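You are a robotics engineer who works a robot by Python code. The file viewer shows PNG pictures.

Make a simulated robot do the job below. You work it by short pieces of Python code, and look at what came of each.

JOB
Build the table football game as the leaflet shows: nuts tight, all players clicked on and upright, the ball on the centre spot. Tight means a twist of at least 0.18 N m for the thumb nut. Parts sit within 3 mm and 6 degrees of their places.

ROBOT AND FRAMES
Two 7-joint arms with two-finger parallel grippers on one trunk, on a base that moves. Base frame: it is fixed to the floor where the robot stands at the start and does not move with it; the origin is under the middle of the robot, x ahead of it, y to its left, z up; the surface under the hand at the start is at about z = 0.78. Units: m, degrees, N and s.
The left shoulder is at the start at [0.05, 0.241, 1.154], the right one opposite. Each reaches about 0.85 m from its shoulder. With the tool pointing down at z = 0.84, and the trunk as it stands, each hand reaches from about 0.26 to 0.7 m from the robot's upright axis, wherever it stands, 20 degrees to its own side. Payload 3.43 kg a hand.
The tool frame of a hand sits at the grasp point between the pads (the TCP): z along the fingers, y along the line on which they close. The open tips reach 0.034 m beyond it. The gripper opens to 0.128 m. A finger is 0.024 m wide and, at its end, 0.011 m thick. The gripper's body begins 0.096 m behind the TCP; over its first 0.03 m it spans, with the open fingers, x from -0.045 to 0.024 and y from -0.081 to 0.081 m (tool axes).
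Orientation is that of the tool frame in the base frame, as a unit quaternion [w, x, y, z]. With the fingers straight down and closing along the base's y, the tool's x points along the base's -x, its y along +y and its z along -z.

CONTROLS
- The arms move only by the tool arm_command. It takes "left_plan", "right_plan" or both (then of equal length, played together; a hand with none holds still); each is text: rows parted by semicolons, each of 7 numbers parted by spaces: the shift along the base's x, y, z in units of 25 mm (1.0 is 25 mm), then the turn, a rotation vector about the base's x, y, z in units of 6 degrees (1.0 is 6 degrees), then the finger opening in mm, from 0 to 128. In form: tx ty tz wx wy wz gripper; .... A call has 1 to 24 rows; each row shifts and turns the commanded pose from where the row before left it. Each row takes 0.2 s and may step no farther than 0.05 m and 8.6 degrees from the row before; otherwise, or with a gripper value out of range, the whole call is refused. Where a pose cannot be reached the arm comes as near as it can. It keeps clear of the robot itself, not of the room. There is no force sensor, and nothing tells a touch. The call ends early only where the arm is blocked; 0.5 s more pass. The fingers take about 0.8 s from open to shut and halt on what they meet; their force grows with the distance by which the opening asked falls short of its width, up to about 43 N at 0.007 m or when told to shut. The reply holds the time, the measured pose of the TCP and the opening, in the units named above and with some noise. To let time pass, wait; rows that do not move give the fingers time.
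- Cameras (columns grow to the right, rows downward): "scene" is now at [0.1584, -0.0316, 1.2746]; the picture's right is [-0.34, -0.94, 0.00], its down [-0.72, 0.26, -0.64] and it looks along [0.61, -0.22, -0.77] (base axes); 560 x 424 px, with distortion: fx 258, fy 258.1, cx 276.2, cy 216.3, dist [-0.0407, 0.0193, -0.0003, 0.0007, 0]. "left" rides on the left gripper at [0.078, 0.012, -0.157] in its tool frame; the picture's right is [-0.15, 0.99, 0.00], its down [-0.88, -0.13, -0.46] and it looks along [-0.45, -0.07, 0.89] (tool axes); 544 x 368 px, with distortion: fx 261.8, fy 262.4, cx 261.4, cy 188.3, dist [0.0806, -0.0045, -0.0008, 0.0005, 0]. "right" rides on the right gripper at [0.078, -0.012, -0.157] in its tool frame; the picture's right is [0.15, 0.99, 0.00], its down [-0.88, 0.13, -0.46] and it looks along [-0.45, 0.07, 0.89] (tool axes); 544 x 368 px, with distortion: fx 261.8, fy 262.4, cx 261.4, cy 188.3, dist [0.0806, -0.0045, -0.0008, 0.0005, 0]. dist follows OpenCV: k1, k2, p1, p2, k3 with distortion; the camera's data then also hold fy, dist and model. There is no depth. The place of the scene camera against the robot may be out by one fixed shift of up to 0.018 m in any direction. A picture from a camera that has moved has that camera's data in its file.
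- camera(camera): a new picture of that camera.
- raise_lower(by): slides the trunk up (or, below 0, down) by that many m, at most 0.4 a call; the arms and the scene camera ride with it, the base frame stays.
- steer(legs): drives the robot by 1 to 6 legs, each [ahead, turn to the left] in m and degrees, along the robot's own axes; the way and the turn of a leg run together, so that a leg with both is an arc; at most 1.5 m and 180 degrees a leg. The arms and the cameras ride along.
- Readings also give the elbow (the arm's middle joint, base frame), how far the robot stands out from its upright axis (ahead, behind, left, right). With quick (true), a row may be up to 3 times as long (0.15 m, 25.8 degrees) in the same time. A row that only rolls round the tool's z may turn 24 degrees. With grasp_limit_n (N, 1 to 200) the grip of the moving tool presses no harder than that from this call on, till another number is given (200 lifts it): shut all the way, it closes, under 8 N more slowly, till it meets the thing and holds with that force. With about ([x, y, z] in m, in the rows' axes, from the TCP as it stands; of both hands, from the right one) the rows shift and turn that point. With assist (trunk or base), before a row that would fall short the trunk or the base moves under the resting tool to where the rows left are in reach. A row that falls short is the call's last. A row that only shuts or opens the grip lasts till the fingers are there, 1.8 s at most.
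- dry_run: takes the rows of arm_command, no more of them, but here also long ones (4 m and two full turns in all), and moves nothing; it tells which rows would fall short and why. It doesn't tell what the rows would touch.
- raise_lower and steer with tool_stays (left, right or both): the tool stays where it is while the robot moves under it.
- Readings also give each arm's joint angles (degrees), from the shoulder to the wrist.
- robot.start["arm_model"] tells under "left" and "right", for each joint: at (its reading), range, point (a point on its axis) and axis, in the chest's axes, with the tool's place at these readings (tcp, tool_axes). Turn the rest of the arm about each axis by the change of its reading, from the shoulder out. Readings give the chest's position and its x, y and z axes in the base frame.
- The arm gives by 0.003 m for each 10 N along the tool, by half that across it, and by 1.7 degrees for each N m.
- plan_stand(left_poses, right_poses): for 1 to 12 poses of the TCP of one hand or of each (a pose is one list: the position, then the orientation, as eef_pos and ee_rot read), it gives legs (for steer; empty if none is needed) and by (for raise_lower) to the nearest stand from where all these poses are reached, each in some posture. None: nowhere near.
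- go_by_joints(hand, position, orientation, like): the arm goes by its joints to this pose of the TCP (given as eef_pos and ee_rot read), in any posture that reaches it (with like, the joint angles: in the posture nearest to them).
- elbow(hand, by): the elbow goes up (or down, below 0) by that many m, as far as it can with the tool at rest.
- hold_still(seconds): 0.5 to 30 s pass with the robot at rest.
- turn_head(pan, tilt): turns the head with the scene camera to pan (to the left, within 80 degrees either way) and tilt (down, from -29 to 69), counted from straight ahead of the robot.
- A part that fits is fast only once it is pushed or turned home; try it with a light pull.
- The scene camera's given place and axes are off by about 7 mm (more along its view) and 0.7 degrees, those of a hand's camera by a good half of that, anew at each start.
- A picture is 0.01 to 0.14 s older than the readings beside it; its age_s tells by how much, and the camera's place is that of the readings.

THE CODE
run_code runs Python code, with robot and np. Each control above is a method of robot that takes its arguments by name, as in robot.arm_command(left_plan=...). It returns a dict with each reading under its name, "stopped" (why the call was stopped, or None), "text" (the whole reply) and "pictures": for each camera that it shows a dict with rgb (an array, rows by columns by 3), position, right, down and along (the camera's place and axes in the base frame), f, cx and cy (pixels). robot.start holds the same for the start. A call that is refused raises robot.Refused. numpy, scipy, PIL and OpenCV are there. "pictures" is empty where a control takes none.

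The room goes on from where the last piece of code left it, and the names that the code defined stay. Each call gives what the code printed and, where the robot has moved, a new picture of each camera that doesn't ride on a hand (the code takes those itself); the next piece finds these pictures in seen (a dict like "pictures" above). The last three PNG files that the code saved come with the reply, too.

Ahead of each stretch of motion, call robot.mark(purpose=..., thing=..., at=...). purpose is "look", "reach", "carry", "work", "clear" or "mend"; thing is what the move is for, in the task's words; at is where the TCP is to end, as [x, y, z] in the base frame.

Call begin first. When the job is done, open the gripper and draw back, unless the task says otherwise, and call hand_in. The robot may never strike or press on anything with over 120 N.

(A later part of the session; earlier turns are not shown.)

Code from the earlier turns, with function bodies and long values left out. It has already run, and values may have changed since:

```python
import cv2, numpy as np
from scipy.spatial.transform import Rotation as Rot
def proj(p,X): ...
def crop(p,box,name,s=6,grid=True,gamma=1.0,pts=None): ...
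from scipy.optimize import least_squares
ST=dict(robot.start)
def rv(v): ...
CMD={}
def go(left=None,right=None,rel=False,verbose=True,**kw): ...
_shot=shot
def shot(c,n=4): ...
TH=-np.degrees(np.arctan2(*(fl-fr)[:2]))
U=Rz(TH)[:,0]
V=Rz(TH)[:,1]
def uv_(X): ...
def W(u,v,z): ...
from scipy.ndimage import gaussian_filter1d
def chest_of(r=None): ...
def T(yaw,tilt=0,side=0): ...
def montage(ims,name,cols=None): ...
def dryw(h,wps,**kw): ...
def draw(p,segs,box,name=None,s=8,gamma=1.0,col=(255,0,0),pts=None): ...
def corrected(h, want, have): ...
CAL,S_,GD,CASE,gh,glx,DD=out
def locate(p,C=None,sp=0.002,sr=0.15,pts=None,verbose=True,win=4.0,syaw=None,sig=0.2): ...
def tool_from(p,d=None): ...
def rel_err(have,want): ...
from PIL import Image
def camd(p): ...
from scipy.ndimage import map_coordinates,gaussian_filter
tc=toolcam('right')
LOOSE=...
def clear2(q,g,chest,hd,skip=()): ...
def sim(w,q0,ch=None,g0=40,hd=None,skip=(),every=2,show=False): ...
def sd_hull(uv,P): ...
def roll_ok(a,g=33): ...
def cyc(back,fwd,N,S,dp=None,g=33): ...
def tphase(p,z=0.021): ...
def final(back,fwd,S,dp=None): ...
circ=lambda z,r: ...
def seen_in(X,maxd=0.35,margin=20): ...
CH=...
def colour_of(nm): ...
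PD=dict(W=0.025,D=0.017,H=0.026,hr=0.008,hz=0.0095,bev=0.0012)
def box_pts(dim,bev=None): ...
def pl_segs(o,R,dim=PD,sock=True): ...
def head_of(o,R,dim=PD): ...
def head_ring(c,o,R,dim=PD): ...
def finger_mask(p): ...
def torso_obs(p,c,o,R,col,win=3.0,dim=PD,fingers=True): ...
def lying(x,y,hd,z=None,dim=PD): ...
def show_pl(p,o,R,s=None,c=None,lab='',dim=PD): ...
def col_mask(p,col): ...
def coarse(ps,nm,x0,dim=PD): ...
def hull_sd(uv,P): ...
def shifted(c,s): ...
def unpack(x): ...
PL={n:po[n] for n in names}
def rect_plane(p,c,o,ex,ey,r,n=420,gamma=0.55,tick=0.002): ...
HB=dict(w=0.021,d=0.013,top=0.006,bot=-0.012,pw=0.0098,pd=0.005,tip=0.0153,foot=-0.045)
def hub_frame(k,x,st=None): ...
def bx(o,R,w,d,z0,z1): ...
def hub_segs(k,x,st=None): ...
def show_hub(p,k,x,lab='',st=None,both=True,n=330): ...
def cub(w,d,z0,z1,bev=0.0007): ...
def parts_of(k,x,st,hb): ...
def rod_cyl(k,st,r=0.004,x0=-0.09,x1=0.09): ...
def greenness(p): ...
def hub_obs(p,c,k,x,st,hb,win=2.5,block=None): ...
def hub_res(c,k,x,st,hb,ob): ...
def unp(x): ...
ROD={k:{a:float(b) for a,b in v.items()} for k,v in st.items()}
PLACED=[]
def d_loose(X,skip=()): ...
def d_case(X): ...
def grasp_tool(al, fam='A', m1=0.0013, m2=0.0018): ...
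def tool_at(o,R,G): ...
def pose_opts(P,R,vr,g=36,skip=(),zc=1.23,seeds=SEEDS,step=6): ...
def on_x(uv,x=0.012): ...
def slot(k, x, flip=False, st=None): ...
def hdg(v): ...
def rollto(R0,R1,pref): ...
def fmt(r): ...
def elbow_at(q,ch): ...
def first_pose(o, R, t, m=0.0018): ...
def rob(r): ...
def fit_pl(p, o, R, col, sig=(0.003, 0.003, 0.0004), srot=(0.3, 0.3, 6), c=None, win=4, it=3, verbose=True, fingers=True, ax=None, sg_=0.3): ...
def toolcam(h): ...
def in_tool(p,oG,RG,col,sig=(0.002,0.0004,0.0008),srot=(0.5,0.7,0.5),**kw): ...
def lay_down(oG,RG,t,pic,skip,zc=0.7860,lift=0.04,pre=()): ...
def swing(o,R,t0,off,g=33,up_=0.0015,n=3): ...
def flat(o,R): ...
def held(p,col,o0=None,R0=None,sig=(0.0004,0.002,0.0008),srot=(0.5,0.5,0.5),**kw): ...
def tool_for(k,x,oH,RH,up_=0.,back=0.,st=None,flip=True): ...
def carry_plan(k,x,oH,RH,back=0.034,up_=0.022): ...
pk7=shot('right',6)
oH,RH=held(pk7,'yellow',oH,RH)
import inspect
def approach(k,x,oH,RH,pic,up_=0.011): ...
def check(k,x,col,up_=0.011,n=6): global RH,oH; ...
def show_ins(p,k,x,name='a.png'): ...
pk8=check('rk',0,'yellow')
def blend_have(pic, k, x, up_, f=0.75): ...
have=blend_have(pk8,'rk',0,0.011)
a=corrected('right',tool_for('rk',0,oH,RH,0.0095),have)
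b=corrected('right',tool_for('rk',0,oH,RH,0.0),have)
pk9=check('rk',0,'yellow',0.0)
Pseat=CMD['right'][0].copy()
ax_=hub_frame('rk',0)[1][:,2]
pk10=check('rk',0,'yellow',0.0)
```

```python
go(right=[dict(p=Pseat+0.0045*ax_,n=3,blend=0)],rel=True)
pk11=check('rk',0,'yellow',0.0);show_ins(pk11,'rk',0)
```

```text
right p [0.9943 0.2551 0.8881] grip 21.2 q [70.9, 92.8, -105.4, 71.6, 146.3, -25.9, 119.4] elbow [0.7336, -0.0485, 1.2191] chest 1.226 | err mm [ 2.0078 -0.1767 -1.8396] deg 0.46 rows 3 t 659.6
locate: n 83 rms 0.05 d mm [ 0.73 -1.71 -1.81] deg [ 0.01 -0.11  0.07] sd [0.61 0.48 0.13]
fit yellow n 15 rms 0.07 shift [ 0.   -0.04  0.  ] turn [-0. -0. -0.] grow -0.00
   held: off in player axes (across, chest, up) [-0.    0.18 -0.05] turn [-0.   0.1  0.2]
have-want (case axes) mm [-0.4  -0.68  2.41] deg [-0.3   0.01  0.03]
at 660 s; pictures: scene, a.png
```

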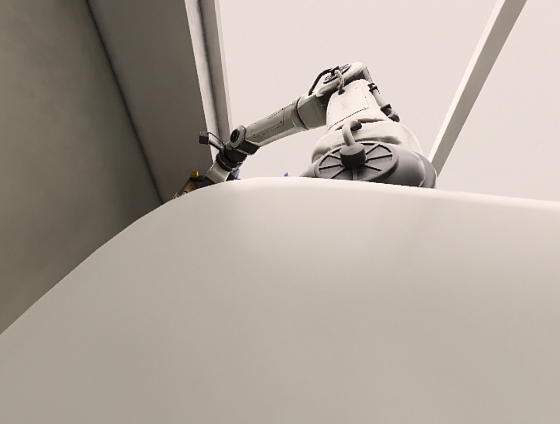

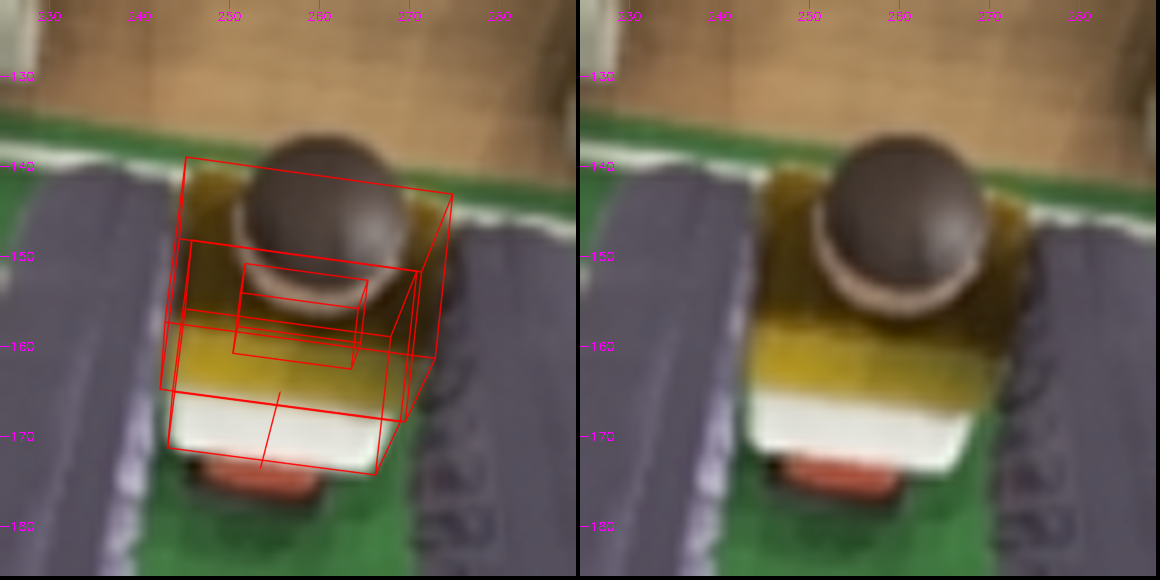

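```python
print(PLACED,list(LOOSE))
o,R=PL['green'];print(uv_(o),hdg(R[:,2]))
Pn,Rn=CMD['right']
for t in(-20,-25,-30,-35,-40):
    P0,Rg0=first_pose(o,R,t)
    w=[dict(p=Pn+[0,0,0.045]),dict(p=W(0.68,0.55,1.0),R=T(90,0)),dict(p=P0+[0,0,0.07]+0.03*V,R=Rg0),dict(p=P0+[0,0,0.03]),dict(p=P0)]
    r=sim(w,ST['right_joint angles'],g0=33,skip=('green',),every=1);print(t,fmt(r))
```

```text
[] ['blue1', 'blue2', 'red1', 'red2', 'red3', 'green', 'blue3', 'ball']
[0.6044 0.2559 0.7874] -85.8442060684251
-20 err 0.0000 q [  58.  109. -112.  128.   70.  -62.   19.] lim 11@4 dq 9 n 33 {'leaf': 0.015, 'fleaf': 0.037, 'case': 0.029, 'fcase': 0.043, 'rods': 0.05, 'frods': 0.026}
-25 err 0.0000 q [  56.  105. -109.  125.   73.  -67.   20.] lim 14@4 dq 9 n 33 {'leaf': 0.033, 'fleaf': 0.038, 'case': 0.027, 'fcase': 0.043, 'rods': 0.04, 'frods': 0.026}
-30 err 0.0000 q [  55.  100. -107.  122.   77.  -72.   21.] lim 17@4 dq 9 n 33 {'leaf': 0.05, 'fleaf': 0.038, 'case': 0.026, 'fcase': 0.043, 'rods': 0.029, 'frods': 0.026}
-35 err 0.0000 q [  54.   96. -105.  119.   80.  -77.   21.] lim 20@4 dq 9 n 33 {'fleaf': 0.038, 'case': 0.026, 'fcase': 0.043, 'rods': 0.019, 'frods': 0.026}
-40 err 0.0000 q [  53.   92. -103.  115.   83.  -81.   21.] lim 18@6 dq 9 n 33 {'fleaf': 0.039, 'case': 0.027, 'fcase': 0.043, 'rods': 0.009, 'frods': 0.026}
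at 660 s; pictures: none, as the robot has not moved
```

```python
SEAT=0.0011
def upright(k,x,Prest,Rrest,a=None):
    # the commanded pose turned about the rod's axis till the player stands upright
    o,_=hub_frame(k,x);Rr=rv(CASE['R'][:,0]*np.radians(-(ROD[k]['a'] if a is None else a)));return o+Rr@(Prest-o),Rr@Rrest
Pu,Ru=upright('rk',0,Pseat+0.0005*ax_,CMD['right'][1])
go(right=[dict(p=Pu,R=Ru,n=2,blend=0)],rel=True)
Pc=Pu+[0,0,0.04]-0.02*V
robot.mark(purpose='clear',thing='yellow goalkeeper',at=[float(v) for v in Pc])
go(right=[dict(g=32,n=1,gnow=True)],rel=True)
go(right=[dict(p=Pu+[0,0,0.015]-0.004*V,v=0.02,blend=0.3),dict(p=Pc,g=34)],rel=True)
ROD['rk']['a']=0.;PLACED.append(('rk',0))
pk12=shot('right',6);locate(pk12,win=6)
o,R=slot('rk',0);o=o+R[:,2]*SEAT;c=camd(pk12);uv=proj(c,o[None])[0];b=(uv[0]-32,uv[1]-27,uv[0]+32,uv[1]+37)
montage([draw(c,hub_segs('rk',0)+pl_segs(o,R,PD)+head_ring(c,o,R,PD),b,None,9,gamma=0.8,col=(255,0,0)),crop(pk12,b,None,9,gamma=0.8)],'a.png')
Image.fromarray(cv2.resize(pk12['rgb'],None,fx=2,fy=2,interpolation=cv2.INTER_CUBIC)).save('b.png')
```

```text
right p [0.9948 0.2578 0.8879] grip 21.2 q [70.9, 91.4, -102.7, 70.2, 135.3, -29.6, 129.5] elbow [0.7374, -0.0407, 1.2187] chest 1.226 | err mm [ 1.3434 -0.4833  0.1603] deg 0.50 rows 2 t 660.2
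right p [0.9948 0.2575 0.8861] grip 32.4 q [70.8, 91.3, -102.9, 70.0, 136.3, -29.8, 128.9] elbow [0.736, -0.0382, 1.2194] chest 1.226 | err mm [ 1.3434 -0.7833 -1.6397] deg 0.15 rows 1 t 661.0
right p [0.988  0.2407 0.9263] grip 34.2 q [72.0, 98.0, -97.4, 76.6, 126.7, -34.3, 136.5] elbow [0.7217, -0.0731, 1.2329] chest 1.226 | err mm [ 2.3698  0.8218 -1.4397] deg 0.15 rows 2 t 662.1
locate: n 79 rms 0.05 d mm [ 0.16 -1.5  -0.27] deg [-0.03 -0.04  0.13] sd [0.74 0.6  0.23]
at 662 s; pictures: scene, a.png, b.png
```

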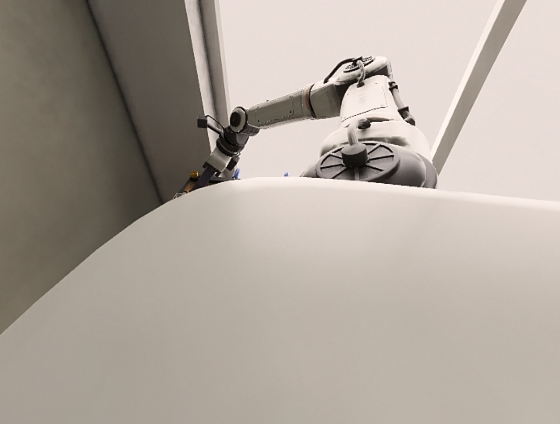

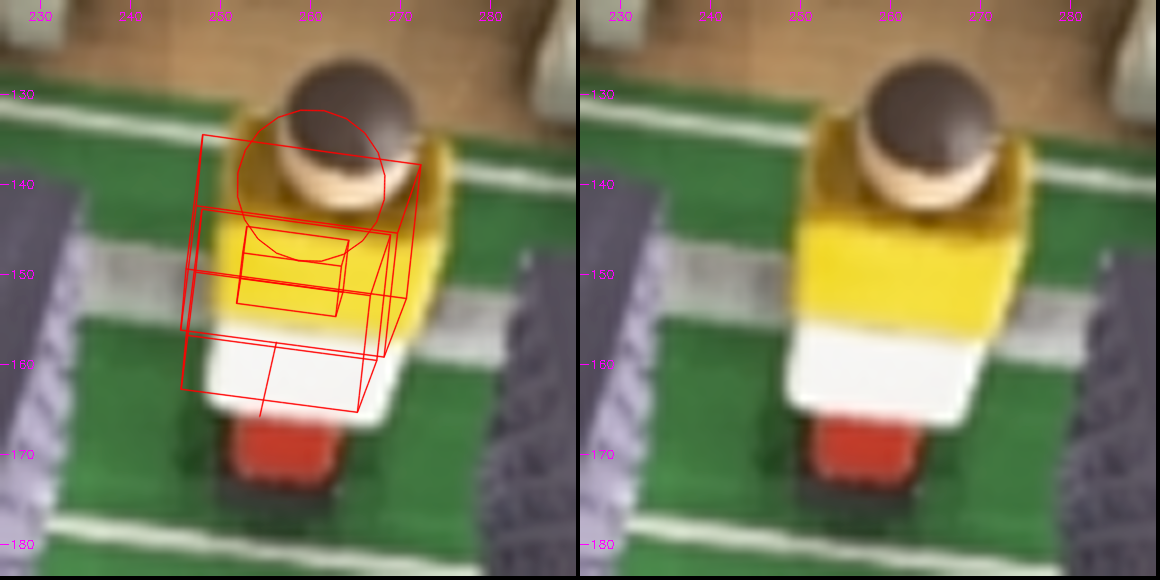

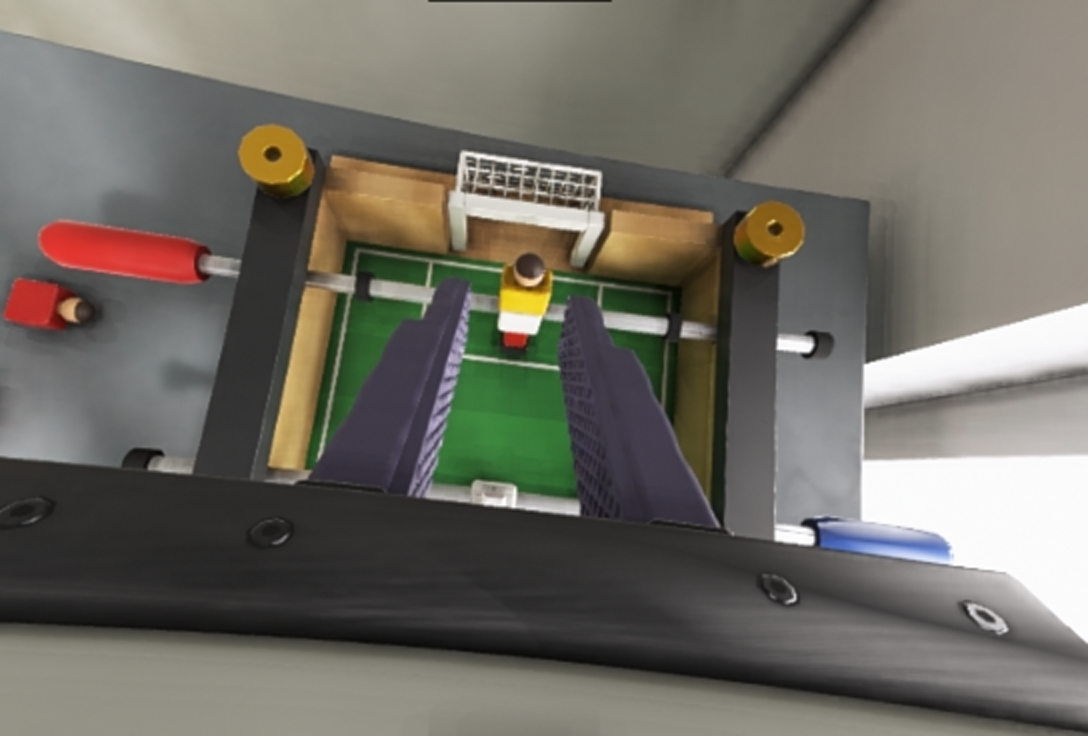

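```python
def incase(P): return (CASE['R'].T@(P-CASE['c'])*1e3).round(2)
for n in('pk7','pk8','pk9','pk10','pk11','pk12'):
    p_=globals()[n];t_,R_=tool_from(p_);print(n,'tip',incase(t_+R_@oH),'reading',incase(tool_from(p_,np.zeros(6))[0]+tool_from(p_,np.zeros(6))[1]@oH))
print('cmd',incase(Pu+Ru@oH),incase(CMD['right'][0]+CMD['right'][1]@oH),'slot',incase(slot('rk',0)[0]))
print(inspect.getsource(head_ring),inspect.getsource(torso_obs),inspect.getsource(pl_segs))
o,R=slot('rk',0);o=o+R[:,2]*SEAT+CASE['R'][:,0]*0.0025
o_,R_=fit_pl(pk12,o,R,'yellow',sig=(0.003,0.002,0.0005),srot=(0.3,0.3,0.3),ax=CASE['R']);print(incase(o_))
```

```text
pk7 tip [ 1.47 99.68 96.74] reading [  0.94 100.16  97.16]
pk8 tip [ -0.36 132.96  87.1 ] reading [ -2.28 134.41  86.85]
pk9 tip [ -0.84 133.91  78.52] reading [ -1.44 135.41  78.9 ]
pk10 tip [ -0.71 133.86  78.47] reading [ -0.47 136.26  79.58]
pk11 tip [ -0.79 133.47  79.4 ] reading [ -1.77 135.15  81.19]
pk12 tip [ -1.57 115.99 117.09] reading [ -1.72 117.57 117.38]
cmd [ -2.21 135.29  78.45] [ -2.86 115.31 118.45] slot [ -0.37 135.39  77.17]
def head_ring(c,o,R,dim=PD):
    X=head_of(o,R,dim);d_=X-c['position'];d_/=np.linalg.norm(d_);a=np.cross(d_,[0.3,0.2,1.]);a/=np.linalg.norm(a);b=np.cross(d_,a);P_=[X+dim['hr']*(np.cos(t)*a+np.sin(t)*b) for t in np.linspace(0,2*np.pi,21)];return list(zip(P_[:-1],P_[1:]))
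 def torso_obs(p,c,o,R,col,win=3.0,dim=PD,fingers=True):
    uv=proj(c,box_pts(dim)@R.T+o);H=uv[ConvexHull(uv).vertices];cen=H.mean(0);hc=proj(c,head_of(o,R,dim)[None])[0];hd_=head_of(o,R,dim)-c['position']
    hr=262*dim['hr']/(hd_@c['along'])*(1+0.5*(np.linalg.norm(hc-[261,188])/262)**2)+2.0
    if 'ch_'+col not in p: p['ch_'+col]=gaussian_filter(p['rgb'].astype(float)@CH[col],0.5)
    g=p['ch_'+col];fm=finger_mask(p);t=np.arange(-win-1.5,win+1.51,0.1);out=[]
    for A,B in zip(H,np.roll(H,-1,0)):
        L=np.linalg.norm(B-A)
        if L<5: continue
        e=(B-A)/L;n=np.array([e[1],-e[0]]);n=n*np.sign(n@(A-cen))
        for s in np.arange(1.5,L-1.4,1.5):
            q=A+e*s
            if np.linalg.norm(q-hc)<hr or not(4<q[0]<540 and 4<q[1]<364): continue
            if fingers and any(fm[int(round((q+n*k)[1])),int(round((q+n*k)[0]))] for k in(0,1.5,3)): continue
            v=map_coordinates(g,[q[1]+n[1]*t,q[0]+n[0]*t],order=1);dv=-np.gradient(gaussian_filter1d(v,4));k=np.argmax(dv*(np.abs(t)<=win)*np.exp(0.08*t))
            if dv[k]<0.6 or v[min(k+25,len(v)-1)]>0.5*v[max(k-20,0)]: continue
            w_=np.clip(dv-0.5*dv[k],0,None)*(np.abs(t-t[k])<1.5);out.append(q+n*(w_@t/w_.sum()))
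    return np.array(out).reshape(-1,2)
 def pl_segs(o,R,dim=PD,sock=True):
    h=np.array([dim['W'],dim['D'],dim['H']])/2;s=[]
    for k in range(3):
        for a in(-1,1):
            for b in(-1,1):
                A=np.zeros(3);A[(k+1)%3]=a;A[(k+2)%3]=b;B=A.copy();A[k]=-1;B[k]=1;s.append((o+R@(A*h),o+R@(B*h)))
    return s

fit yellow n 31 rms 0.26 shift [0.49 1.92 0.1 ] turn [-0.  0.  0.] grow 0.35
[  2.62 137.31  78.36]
at 662 s; pictures: none, as the robot has not moved
```

```python
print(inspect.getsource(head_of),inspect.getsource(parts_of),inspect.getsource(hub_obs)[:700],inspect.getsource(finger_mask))
def circ_fit(p,c0,r0,win=3.0,sect=None,verbose=True):
    # outline of a head: the strongest colour edge along rays from its middle
    im=np.stack([gaussian_filter(p['rgb'][...,i].astype(float),0.5) for i in range(3)],-1);c0=np.array(c0,float)
    for it in range(3):
        t=np.arange(-win-1.5,win+1.51,0.1);pts=[]
        for a in np.radians(np.arange(0,360,10)):
            if sect and not sect(np.degrees(a)): continue
            n=np.array([np.cos(a),np.sin(a)]);q=c0+n*r0;v=np.stack([map_coordinates(im[...,i],[q[1]+n[1]*t,q[0]+n[0]*t],order=1) for i in range(3)],-1)
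            dv=np.linalg.norm(np.gradient(gaussian_filter1d(v,3,axis=0),axis=0),axis=1);j=np.argmax(dv*(np.abs(t)<=win)*np.exp(-0.5*(t/(win))**2))
            if dv[j]<1.2: continue
            w_=np.clip(dv-0.5*dv[j],0,None)*(np.abs(t-t[j])<1.2);pts.append(q+n*(w_@t/w_.sum()))
        pts=np.array(pts);s=least_squares(lambda x:np.linalg.norm(pts-x[:2],axis=1)-x[2],np.r_[c0,r0],loss='cauchy',f_scale=0.3);c0,r0=s.x[:2],s.x[2];win=1.5
    if verbose: print('circle',c0.round(2),round(r0,2),'n',len(pts),'med %.2f'%np.median(np.abs(s.fun)))
    return c0,r0,pts
ims=[]
for p_,c0,r0 in((pk8,(260.5,146),9.7),(pk9,(260.5,146),9.7),(pk12,(264.3,134.3),7.8)):
    c1,r1,pts=circ_fit(p_,c0,r0,2);ims.append(crop(p_,(c0[0]-20,c0[1]-20,c0[0]+20,c0[1]+20),None,10,pts=pts))
print('model in hand',proj(tc,head_of(oH,RH,PD)[None]),262*PD['hr']/((head_of(oH,RH,PD)-tc['position'])@tc['along']))
montage(ims,'a.png')
```

```text
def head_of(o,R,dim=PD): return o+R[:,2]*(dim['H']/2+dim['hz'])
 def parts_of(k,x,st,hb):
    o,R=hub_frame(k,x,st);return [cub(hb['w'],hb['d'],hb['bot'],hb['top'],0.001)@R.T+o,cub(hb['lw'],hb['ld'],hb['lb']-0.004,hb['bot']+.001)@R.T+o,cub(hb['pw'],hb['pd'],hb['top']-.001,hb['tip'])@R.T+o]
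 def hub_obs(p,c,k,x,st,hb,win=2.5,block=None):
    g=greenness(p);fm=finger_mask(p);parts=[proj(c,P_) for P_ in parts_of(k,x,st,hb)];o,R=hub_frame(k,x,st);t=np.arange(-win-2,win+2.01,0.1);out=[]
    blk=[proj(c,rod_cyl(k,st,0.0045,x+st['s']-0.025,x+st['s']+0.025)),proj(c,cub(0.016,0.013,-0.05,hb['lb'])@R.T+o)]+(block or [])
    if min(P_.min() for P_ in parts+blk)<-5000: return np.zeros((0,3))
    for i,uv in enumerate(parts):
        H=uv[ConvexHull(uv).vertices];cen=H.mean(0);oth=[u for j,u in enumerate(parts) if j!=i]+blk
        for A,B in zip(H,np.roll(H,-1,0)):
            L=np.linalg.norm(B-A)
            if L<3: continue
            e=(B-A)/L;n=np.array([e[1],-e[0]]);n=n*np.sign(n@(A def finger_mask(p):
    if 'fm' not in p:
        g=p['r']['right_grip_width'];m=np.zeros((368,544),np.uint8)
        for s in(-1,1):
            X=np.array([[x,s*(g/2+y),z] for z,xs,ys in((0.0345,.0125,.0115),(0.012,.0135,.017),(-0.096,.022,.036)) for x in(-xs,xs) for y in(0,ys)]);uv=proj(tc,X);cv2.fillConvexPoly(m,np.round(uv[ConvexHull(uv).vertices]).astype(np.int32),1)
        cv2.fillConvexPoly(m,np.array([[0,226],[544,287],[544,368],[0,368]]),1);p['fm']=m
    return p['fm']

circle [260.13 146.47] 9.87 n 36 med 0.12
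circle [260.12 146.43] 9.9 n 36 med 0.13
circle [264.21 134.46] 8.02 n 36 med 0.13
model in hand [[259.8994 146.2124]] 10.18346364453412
at 662 s; pictures: a.png
```

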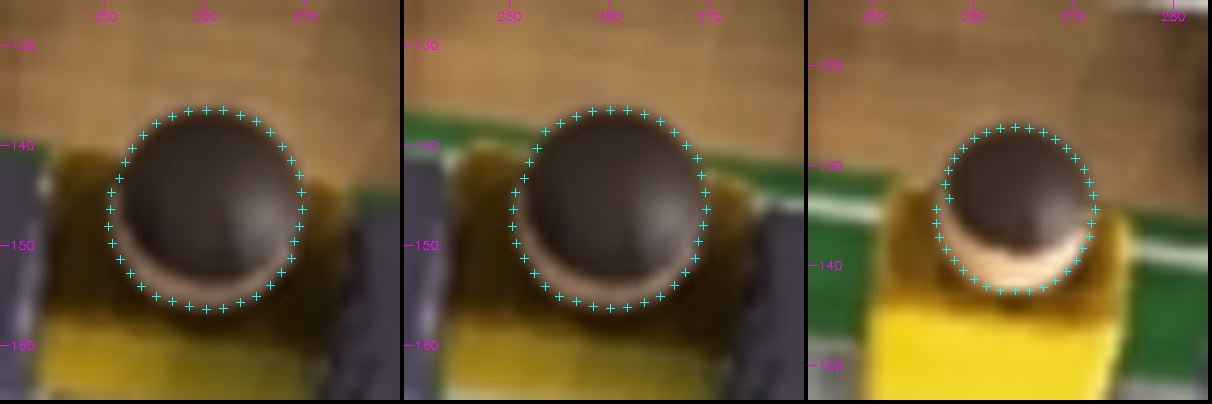

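```python
CH.setdefault('x',None);CH.pop('x')
def seated(k,x,st=None):
    o,R=slot(k,x,False,st);return o+R[:,2]*SEAT,R
def fit_rod(k,obs,st0=None,sg=(0.004,10,0.001),verbose=True):
    # obs: list of (picture, x, colour or None, head centre or None)
    st0=dict(st0 or ROD[k]);x0=np.array([st0['s'],st0['a'],st0['dy']]);mk=lambda y:dict(st0,s=y[0],a=y[1],dy=y[2]);y=x0.copy();B=box_pts(PD)
    for it in range(4):
        ob=[]
        for p,x,col,hc in obs:
            c=camd(p);o,R=seated(k,x,mk(y));blk=[proj(c,B@R.T+o)] if col else None
            ho=hub_obs(p,c,k,x,mk(y),HB,2.5,blk) if (it>0 or hc is None) else np.zeros((0,3))
            if col and len(ho): ho=ho[ho[:,2]!=2]
            ob.append((c,ho,torso_obs(p,c,o,R,col,2.5) if (col and it>0) else np.zeros((0,2))))
        def f(y):
            r=[]
            for (p,x,col,hc),(c,ho,to) in zip(obs,ob):
                o,R=seated(k,x,mk(y))
                if hc is not None: r.append((proj(c,head_of(o,R,PD)[None])[0]-hc)/0.15)
                if len(ho): r.append(rob(hub_res(c,k,x,mk(y),HB,ho))*0.5)
                if len(to): r.append(rob((sd_hull(proj(c,B@R.T+o),to)-0.2)/0.5)*0.5)
            return np.concatenate(r+[(y-np.r_[x0[:2],0])/sg])
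        s=least_squares(f,y,x_scale=sg);y=s.x
    sd=np.sqrt(np.diag(np.linalg.inv(s.jac.T@s.jac)))
    if verbose: print(k,'s %.2f mm  a %.2f deg  dy %.2f mm'%(y[0]*1e3,y[1],y[2]*1e3),'sd',(sd*[1e3,1,1e3]).round(2),'n',[(len(h),len(t)) for c,h,t in ob],'rms %.2f'%np.sqrt(np.mean(s.fun**2)))
    return mk(y)
def show_on(p,k,x,st,n=9):
    o,R=seated(k,x,st);c=camd(p);uv=proj(c,(o-R[:,2]*0.012)[None])[0];b=(uv[0]-32,uv[1]-32,uv[0]+32,uv[1]+32)
    return draw(c,hub_segs(k,x,st)+pl_segs(o,R,PD)+head_ring(c,o,R,PD)+[(hub_frame(k,x-0.03,st)[0],hub_frame(k,x+0.03,st)[0])],b,None,n,gamma=0.8,col=(255,0,0))
st=fit_rod('rk',[(pk12,0,'yellow',np.array([264.21,134.46]))]);montage([show_on(pk12,'rk',0,st)],'a.png')
```

```text
rk s 2.58 mm  a -9.60 deg  dy 0.69 mm sd [0.1  0.53 0.26] n [(12, 34)] rms 0.33
at 662 s; pictures: a.png
```

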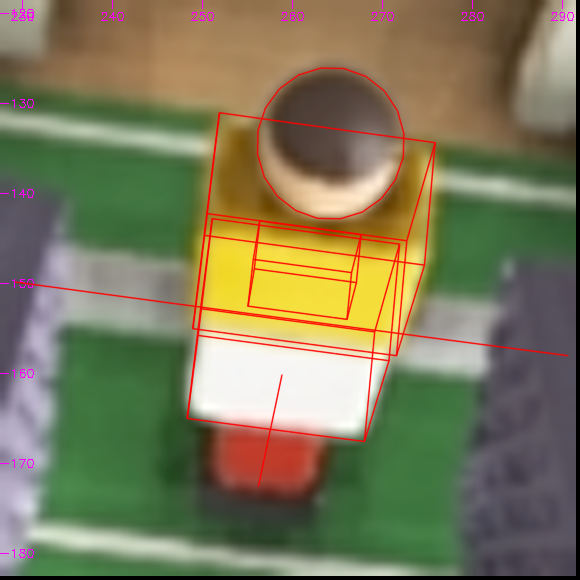

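```python
ROD['rk']=st
o,R=seated('rk',0);t_,R_=tool_from(pk12);Pg=o-R_@oH+[0,0,0.001];pe,Re=corrected('right',(Pg,R_),(t_,R_))
robot.mark(purpose='mend',thing='yellow goalkeeper (stand him upright)',at=[float(v) for v in pe])
go(right=[dict(p=pe+[0,0,0.012]-0.004*V,R=Re,v=0.025,blend=0.3),dict(p=pe,g=30,v=0.012)],rel=True)
pk13=shot('right',5);locate(pk13,win=6);rel_err(tool_from(pk13),(Pg,R_))
go(right=[dict(g=0,n=1,gnow=True)],rel=True,grasp_limit_n=3)
pk14=shot('right',5);locate(pk14,win=6)
def head_px(p,k,x,st=None):
    c=camd(p);o,R=seated(k,x,st);h=head_of(o,R,PD);return circ_fit(p,proj(c,h[None])[0],0.97*262*PD['hr']/((h-c['position'])@c['along']),3,verbose=False)[0]
for p_ in(pk13,pk14): st=fit_rod('rk',[(p_,0,'yellow',head_px(p_,'rk',0))])
montage([show_on(pk13,'rk',0,ROD['rk']),show_on(pk14,'rk',0,st)],'a.png')
```

```text
right p [0.9991 0.2581 0.8894] grip 30.5 q [70.0, 90.6, -101.7, 68.3, 137.1, -30.8, 128.0] elbow [0.7369, -0.0369, 1.2165] chest 1.226 | err mm [ 1.6112 -0.9085 -0.2732] deg 0.15 rows 3 t 663.3
locate: n 77 rms 0.05 d mm [ 0.96 -1.39  0.35] deg [-0.   -0.07 -0.06] sd [0.66 0.48 0.14]
have-want (case axes) mm [ 1.07 -0.71 -0.3 ] deg [-0.09  0.15  0.13]
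right p [0.9992 0.2582 0.8895] grip 21.8 q [70.0, 90.6, -101.7, 68.4, 137.0, -30.8, 128.1] elbow [0.7369, -0.0369, 1.2165] chest 1.226 | err mm [ 1.7112 -0.8085 -0.1732] deg 0.15 rows 1 t 665.6
locate: n 82 rms 0.05 d mm [ 0.63 -1.52  0.28] deg [ 0.02 -0.14 -0.07] sd [0.68 0.49 0.12]
rk s 2.72 mm  a -9.85 deg  dy 0.72 mm sd [0.07 0.43 0.21] n [(14, 43)] rms 0.29
rk s 3.57 mm  a -9.81 deg  dy 0.68 mm sd [0.1  0.43 0.21] n [(2, 15)] rms 0.16
at 666 s; pictures: scene, a.png
```

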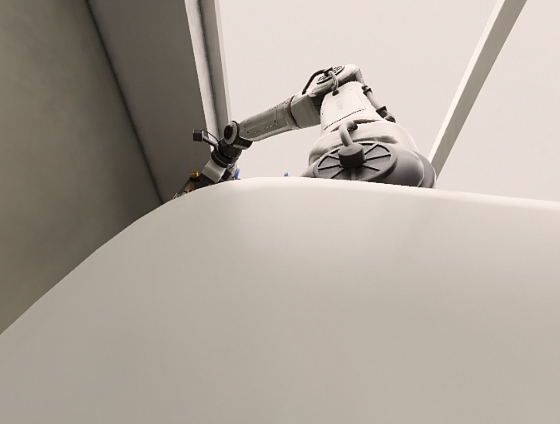

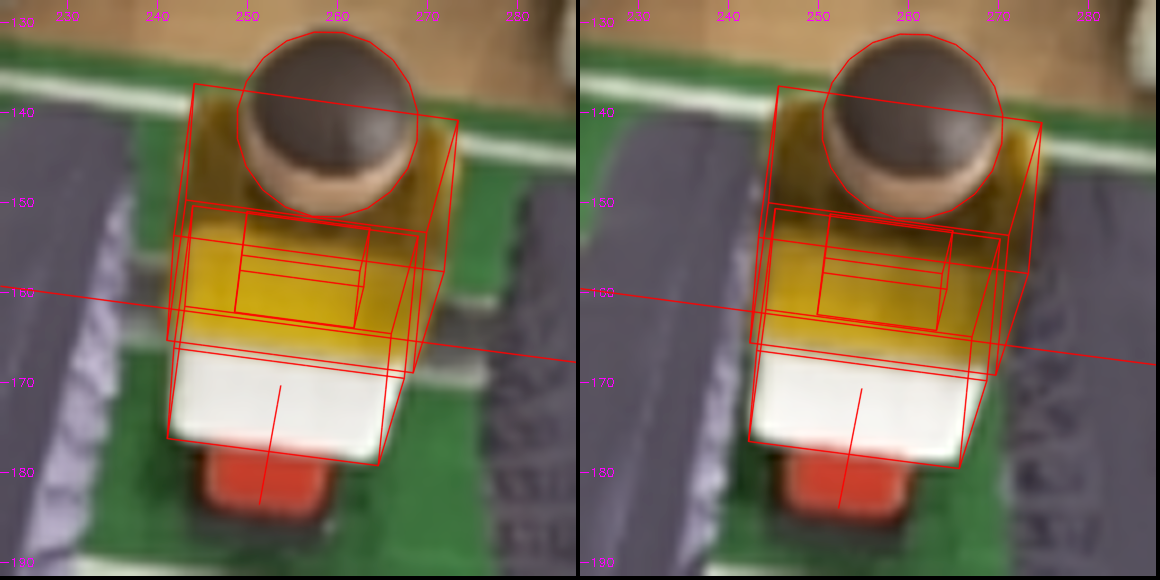

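```python
ROD['rk']=st
Pu,Ru=upright('rk',0,*CMD['right']);Pu=Pu-CASE['R'][:,0]*st['s']
go(right=[dict(p=Pu,R=Ru,n=4,blend=0)],rel=True)
pk15=shot('right',6);locate(pk15,win=6);st0=dict(st,a=0,s=0)
st=fit_rod('rk',[(pk15,0,'yellow',head_px(pk15,'rk',0,st0))],st0);rel_err(tool_from(pk15),(Pu,Ru))
montage([show_on(pk15,'rk',0,st)],'a.png')
```

```text
right p [0.9935 0.253  0.8843] grip 21.7 q [89.8, 94.5, -126.4, 72.1, 164.8, -23.3, 100.8] elbow [0.7279, -0.0595, 1.2094] chest 1.222 | err mm [ 2.054  -0.2785 -0.8782] deg 0.10 rows 4 t 667.4
locate: n 73 rms 0.04 d mm [ 1.52 -0.5  -0.28] deg [ 0.02 -0.2   0.15] sd [0.7  0.47 0.16]
rk s -0.27 mm  a -0.25 deg  dy 0.20 mm sd [0.1  0.42 0.22] n [(2, 15)] rms 0.07
have-want (case axes) mm [ 1.91 -0.18 -1.24] deg [-0.21 -0.13  0.04]
at 667 s; pictures: scene, a.png
```

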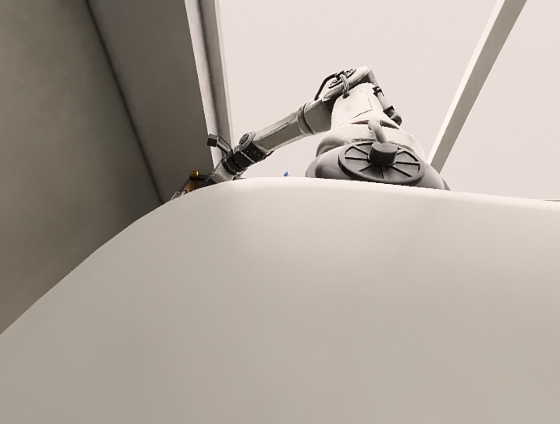

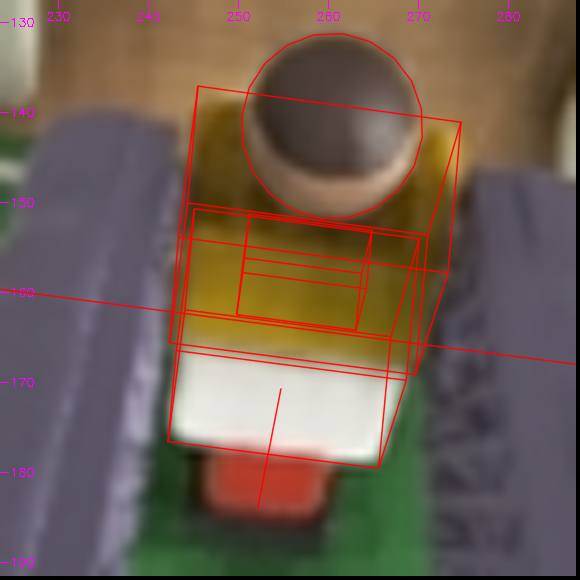

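```python
ROD['rk']=st
robot.mark(purpose='clear',thing='yellow goalkeeper',at=[float(v) for v in Pu+[0,0,0.045]])
go(right=[dict(g=32,n=1,gnow=True)],rel=True)
pk16=shot('right',6);locate(pk16,win=6)
st=fit_rod('rk',[(pk16,0,'yellow',head_px(pk16,'rk',0))])
montage([show_on(pk16,'rk',0,st)],'a.png')
```

```text
right p [0.9935 0.2529 0.8841] grip 31.9 q [89.6, 94.5, -126.3, 72.1, 164.8, -23.3, 100.8] elbow [0.7279, -0.0595, 1.2094] chest 1.222 | err mm [ 2.054  -0.3785 -1.0782] deg 0.11 rows 1 t 668.2
locate: n 63 rms 0.04 d mm [ 1.79 -0.39 -0.26] deg [-0.   -0.14  0.19] sd [0.8  0.46 0.21]
rk s -0.11 mm  a -0.33 deg  dy 0.28 mm sd [0.08 0.41 0.22] n [(14, 39)] rms 0.30
at 668 s; pictures: scene, a.png
```

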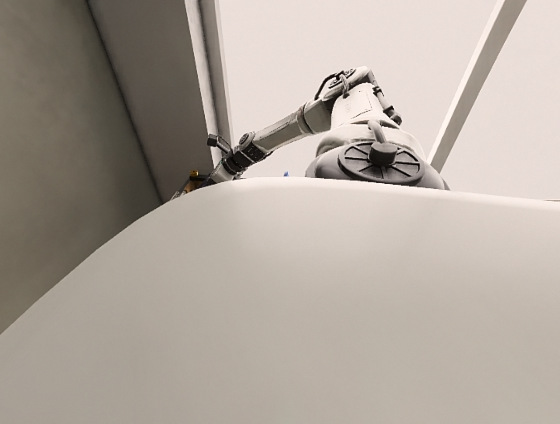

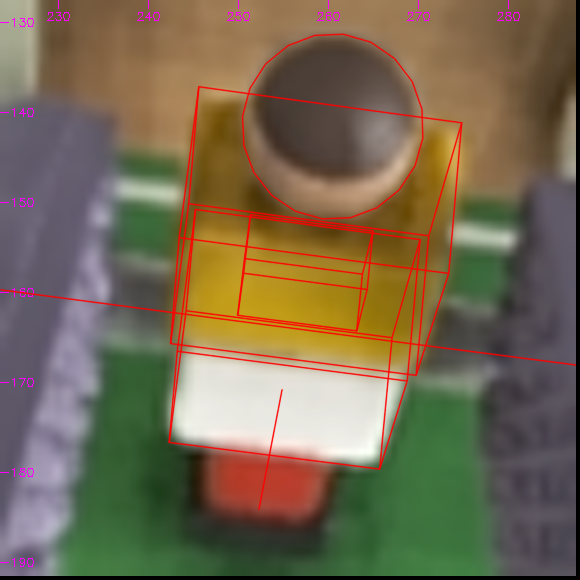

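```python
ROD['rk']=st
o,R=PL['green'];Pn,Rn=CMD['right'];tg=-27
P0,Rg0=first_pose(o,R,tg)
w=[dict(p=Pn+[0,0,0.02]-0.005*V,v=0.025),dict(p=Pn+[0,0,0.075]-0.03*V-0.01*U),dict(p=W(0.66,0.47,0.99),R=T(92,-8),g=34),dict(p=P0+[0,0,0.075]+0.025*V,R=Rg0),dict(p=P0+[0,0,0.03],v=0.03)]
r=sim(w+[dict(p=P0)],ST['right_joint angles'],g0=32,skip=('green',),every=1);print(fmt(r));dryw('right',w+[dict(p=P0)])
```

```text
err 1.1293 q [ 140.  147. -147.  116.  164.  115.  143.] lim 0@2 dq 30 n 34 {'leaf': -0.03, 'fleaf': 0.0, 'case': 0.01, 'fcase': -0.004, 'rods': 0.06, 'frods': 0.005, 'floose': 0.003}
dry: right hand would fall short: row 5, 6, 7, 8, 9, 10, 11, 12, 13, 14, 15, 16, 17 (row 5: joint 5, 7 at its end (1 is at the shoulder); short by 0.003 m and 3.0 degrees; another posture of the arm reaches the last pose; with assist the robot looks for a place from which the rows are in reach)
at 668 s; pictures: scene
```

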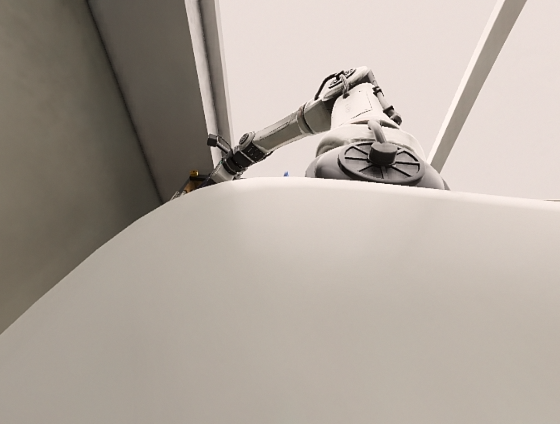

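```python
def ydesc(R):
    y=R[:,1];return round((np.degrees(np.arctan2(y[1],y[0]))-90-TH+180)%360-180,1),round(np.degrees(np.arccos(-R[2,2])),1)
print(ydesc(Rn),ydesc(Rg0),ydesc(T(10,5)))
for ya,ta_,mid in((-10,-5,(0.74,0.53,1.0)),(0,-10,(0.74,0.53,1.0)),(0,5,(0.72,0.55,0.99)),(10,0,(0.72,0.53,0.99))):
    w=[dict(p=Pn+[0,0,0.02]-0.005*V,v=0.025),dict(p=Pn+[0,0,0.07]-0.02*V-0.01*U,R=T(-80,-32)),dict(p=W(*mid),R=T(ya,ta_),g=34),dict(p=P0+[0,0,0.085]+0.035*V,R=Rg0),dict(p=P0+[0,0,0.03],v=0.03)]
    r=sim(w+[dict(p=P0)],ST['right_joint angles'],g0=32,skip=('green',),every=1);print(fmt(r))
```

```text
(np.float64(-88.4), np.float64(47.7)) (np.float64(94.2), np.float64(27.0)) (np.float64(10.0), np.float64(5.0))
err 0.0000 q [  65.  104. -115.  124.   74.  -72.   19.] lim 8@5 dq 17 n 30 {'leaf': 0.04, 'fleaf': 0.038, 'case': 0.027, 'fcase': 0.038, 'rods': 0.036, 'frods': 0.018, 'floose': 0.003}
err 0.0000 q [  66.  105. -116.  124.   74.  -72.   19.] lim 8@5 dq 17 n 30 {'leaf': 0.04, 'fleaf': 0.038, 'case': 0.027, 'fcase': 0.037, 'rods': 0.036, 'frods': 0.018, 'floose': 0.003}
err 0.0000 q [  64.  104. -114.  124.   74.  -72.   20.] lim 8@5 dq 17 n 30 {'leaf': 0.04, 'fleaf': 0.038, 'case': 0.027, 'fcase': 0.041, 'rods': 0.036, 'frods': 0.018, 'floose': 0.003}
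err 0.0000 q [  64.  104. -114.  124.   74.  -72.   19.] lim 8@5 dq 17 n 30 {'leaf': 0.04, 'fleaf': 0.038, 'case': 0.027, 'fcase': 0.04, 'rods': 0.036, 'frods': 0.018, 'floose': 0.003}
at 668 s; pictures: none, as the robot has not moved
```

```python
dryw('right',w+[dict(p=P0)])
Q=r['Q'];ch,hd=chest_of();print([round(clear2(q,34,ch,hd,('green',))['floose'],3) for q in Q]);print([round(clear2(q,34,ch,hd,('green',))['case'],3) for q in Q])
robot.mark(purpose='reach',thing='green goalkeeper',at=[float(v) for v in P0])
go(right=w,rel=True)
pg_1=shot('right',5);o,R=PL['green'];o1,R1=fit_pl(pg_1,o,R,'green');o1,R1=flat(o1,R1)
montage([show_pl(pg_1,o1,R1),cv2.resize(pg_1['rgb'],None,fx=1.6,fy=1.6)],'a.png')
```

```text
dry: every row is in reach
[np.float64(0.004), np.float64(0.01), np.float64(0.03), np.float64(0.045), np.float64(0.052), np.float64(0.057), np.float64(0.062), np.float64(0.068), np.float64(0.075), np.float64(0.082), np.float64(0.09), np.float64(0.098), np.float64(0.107), np.float64(0.117), np.float64(0.128), np.float64(0.142), np.float64(0.161), np.float64(0.163), np.float64(0.151), np.float64(0.142), np.float64(0.135), np.float64(0.131), np.float64(0.127), np.float64(0.123), np.float64(0.125), np.float64(0.132), np.float64(0.138), np.float64(0.14), np.float64(0.135), np.float64(0.128)]
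[np.float64(0.067), np.float64(0.093), np.float64(0.125), np.float64(0.146), np.float64(0.153), np.float64(0.156), np.float64(0.161), np.float64(0.167), np.float64(0.174), np.float64(0.182), np.float64(0.19), np.float64(0.198), np.float64(0.205), np.float64(0.212), np.float64(0.215), np.float64(0.21), np.float64(0.203), np.float64(0.192), np.float64(0.182), np.float64(0.175), np.float64(0.168), np.float64(0.16), np.float64(0.151), np.float64(0.14), np.float64(0.125), np.float64(0.108), np.float64(0.087), np.float64(0.061), np.float64(0.037), np.float64(0.027)]
right p [0.6625 0.0127 0.8487] grip 34.7 q [60.1, 107.3, -107.0, 127.4, 76.7, -74.5, 18.4] elbow [0.6988, -0.1087, 1.2608] chest 1.226 | err mm [1.5973 0.3645 0.5162] deg 0.09 rows 29 t 675.0
fit green n 43 rms 0.16 shift [-1.41 -2.13  0.  ] turn [-0.1  0.  -0.7] grow -0.10
at 675 s; pictures: scene, a.png
```

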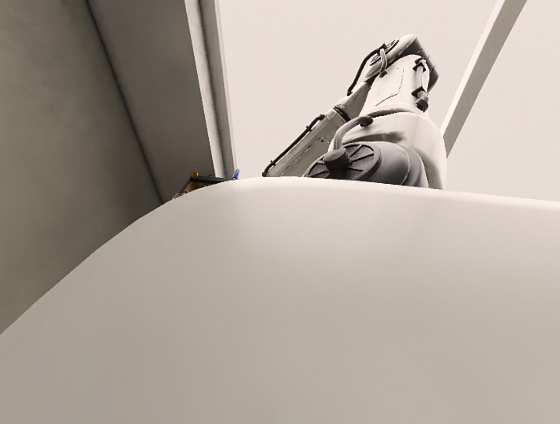

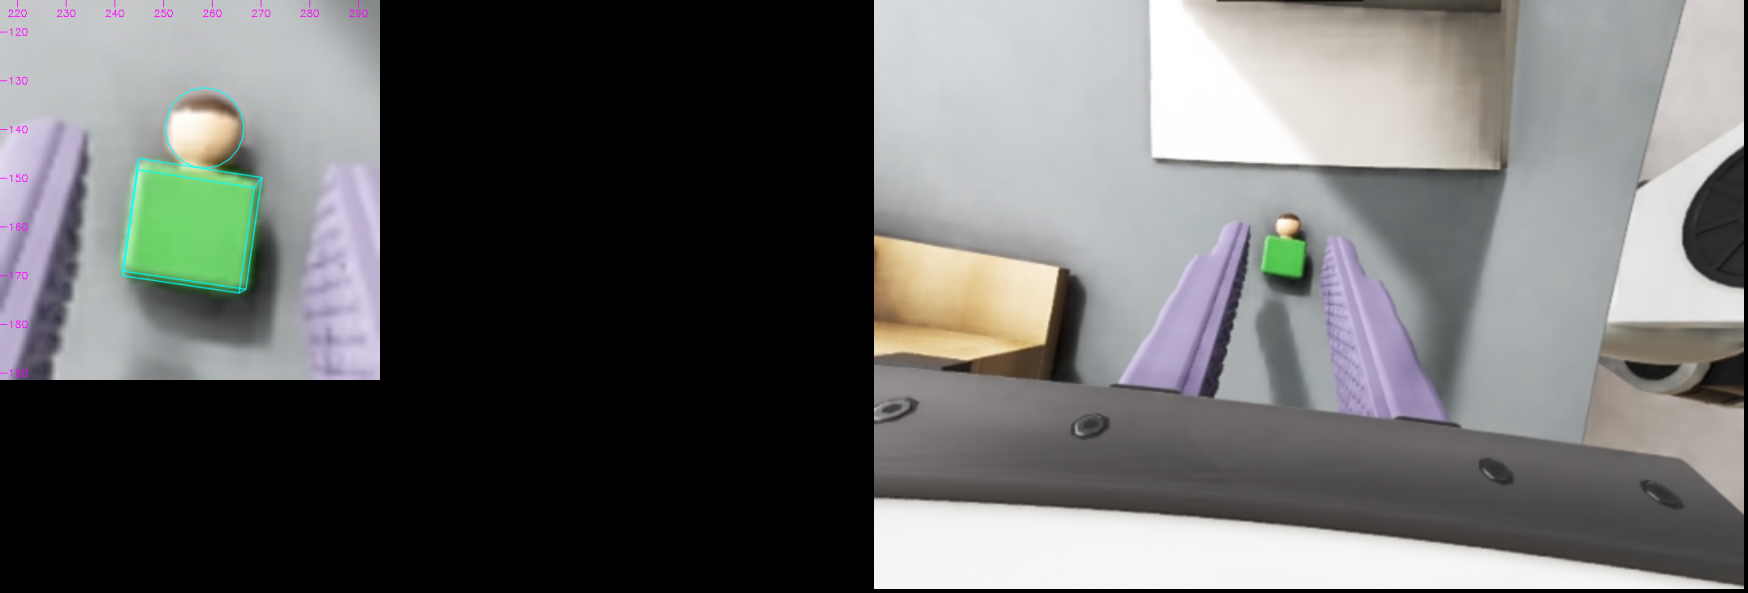

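```python
def take(o1,R1,t,pic,col,force=15):
    P0,Rg0=first_pose(o1,R1,t);pe,Re=corrected('right',(P0,Rg0),tool_from(pic))
    go(right=[dict(p=pe+[0,0,0.012],R=Re,n=1.5,blend=0),dict(p=pe,g=31,n=2),dict(g=0,n=1,gnow=True)],rel=True,grasp_limit_n=force)
    p=shot('right',5);oG,RG=Rg0.T@(o1-P0),Rg0.T@R1;oG1,RG1=in_tool(p,oG,RG,col);t_,R_=tool_from(p);print('in tool',(oG1*1e3).round(1),'at',uv_(t_+R_@oG1));return p,oG1,RG1
pg_2,oG1,RG1=take(o1,R1,tg,pg_1,'green')
montage([show_pl(pg_2,oG1,RG1,c=tc),crop(pg_2,(215,115,305,200),None,4)],'a.png')
Pn,Rn=CMD['right']
for pre in([dict(p=Pn+[0,0,0.05])],[dict(p=Pn+[0,0,0.045]-0.005*U),dict(p=W(0.52,0.45,0.88),R=T(75,-22))],[dict(p=Pn+[0,0,0.05]-0.01*U),dict(p=W(0.53,0.45,0.89),R=T(70,-15))]):
    w,r=lay_down(oG1,RG1,tg,pg_2,('green',),pre=pre)
```

```text
right p [0.6627 0.0088 0.8175] grip 31.4 q [57.9, 103.0, -110.5, 123.3, 75.0, -68.9, 20.3] elbow [0.7096, -0.0903, 1.2458] chest 1.226 | err mm [ 2.7755 -0.0757 -0.7433] deg 0.22 rows 5 t 676.6
fit green n 52 rms 0.12 shift [-0.42  0.82 -0.06] turn [ 0.1  0.3 -0.1] grow -0.24
in tool [-1.8  0.8 33.7] at [0.604  0.2542 0.7863]
err 0.0000 q [ 70.  29. -90.  24. 109. -91.  37.] lim 15@4 dq 15 n 16 {'leaf': 0.039, 'fleaf': 0.036, 'case': 0.032, 'rods': 0.053, 'frods': 0.032, 'floose': 0.031}
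err 0.0000 q [ 70.  29. -90.  24. 108. -91.  37.] lim 14@4 dq 16 n 16 {'leaf': 0.039, 'fleaf': 0.037, 'case': 0.034, 'rods': 0.053, 'floose': 0.037}
err 0.0000 q [ 70.  29. -90.  24. 109. -91.  37.] lim 13@4 dq 18 n 16 {'leaf': 0.038, 'fleaf': 0.037, 'case': 0.035, 'rods': 0.053, 'floose': 0.04}
at 677 s; pictures: scene, a.png
```

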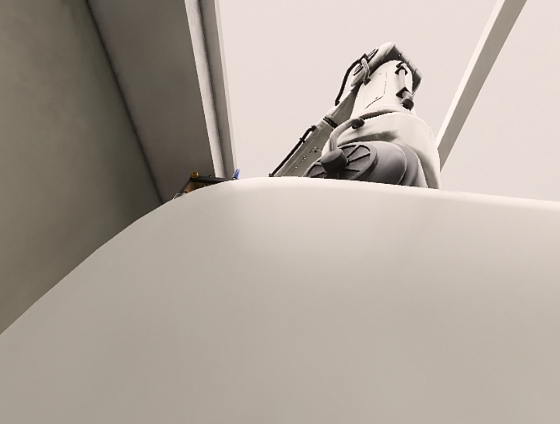

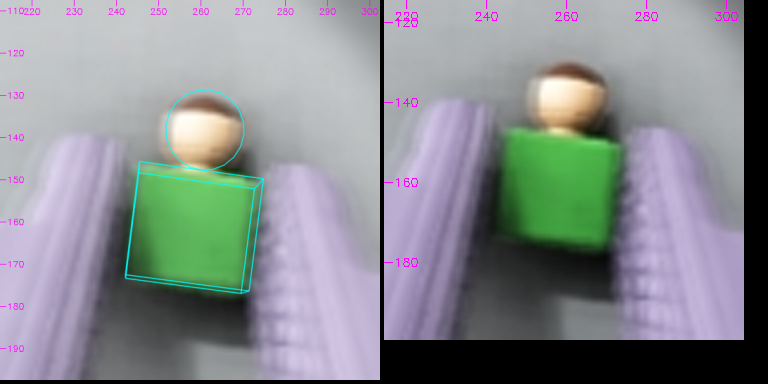

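```python
pg_2=shot('right',5);print(ST['right_grip_width'],ST['t'])
oG1,RG1=in_tool(pg_2,oG1*[1,0,1],RG1,'green');t_,R_=tool_from(pg_2);print('in tool',(oG1*1e3).round(1),'at',uv_(t_+R_@oG1))
montage([show_pl(pg_2,oG1,RG1,c=tc),crop(pg_2,(215,115,305,200),None,4)],'a.png')
```

```text
0.0314 676.6
fit green n 49 rms 0.34 shift [-0.25 -0.31  0.03] turn [-0.1  0.4 -0. ] grow -0.06
in tool [-2.1 -0.3 33.8] at [0.6051 0.2545 0.7861]
at 677 s; pictures: a.png
```

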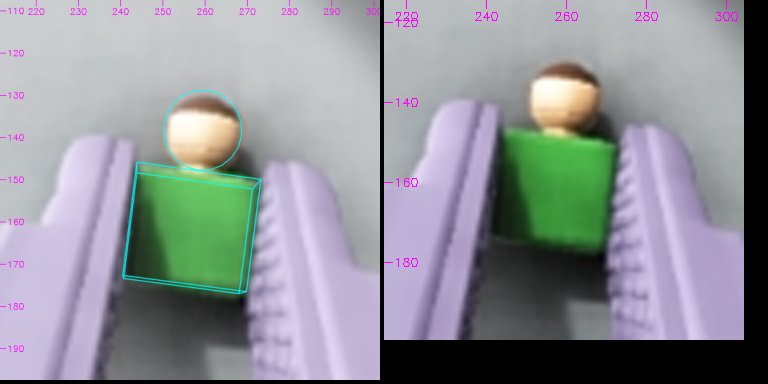

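```python
r_=robot.camera(camera='right');print([k for k in r_ if k!='pictures'],r_.get('right_grip_width'))
def shot(c,n=4):
    p=_shot(c,n);g=p['r'].get('right_grip_width')
    if g is not None: ST['right_grip_width']=g
    p['r']={k:v for k,v in ST.items() if k not in('pictures','text','arm_model')};p['cam']=c;return p
Pn,Rn=CMD['right'];oG1[1]=0
w,r=lay_down(oG1,RG1,tg,pg_2,('green',),pre=[dict(p=Pn+[0,0,0.045]-0.005*U),dict(p=W(0.52,0.45,0.88),R=T(75,-22))])
assert r_.get('right_grip_width',0.021)<0.023
robot.mark(purpose='work',thing='green goalkeeper (turn it for an upright grasp)',at=[float(v) for v in w[-1]['p']])
go(right=w,rel=True);LOOSE.pop('green')
pg_3=shot('right',4);t_,R_=tool_from(pg_3);print(uv_(t_+R_@oG1),uv_(t_-CMD['right'][0])*1e3);in_tool(pg_3,oG1,RG1,'green')
montage([crop(P_,(215,115,305,200),None,6) for P_ in(pg_2,pg_3)],'a.png')
```

```text
['stopped', 'text', 'taken'] None
err 0.0000 q [ 70.  29. -90.  24. 108. -91.  37.] lim 14@4 dq 16 n 16 {'leaf': 0.039, 'fleaf': 0.037, 'case': 0.034, 'rods': 0.053, 'floose': 0.037}
right p [0.7233 0.4634 0.8166] grip 21.7 q [69.4, 26.5, -88.0, 19.1, 106.9, -92.4, 34.5] elbow [0.6595, 0.2713, 1.1317] chest 1.227 | err mm [ 0.5496  1.3936 -1.5663] deg 0.24 rows 16 t 680.8
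[0.4738 0.6991 0.7871] [-0.9497  0.7911 -0.0712]
fit green n 9 rms 0.16 shift [-0.43  0.   -0.19] turn [ 0.1 -0.2 -0.2] grow 0.31
at 681 s; pictures: scene, a.png
```

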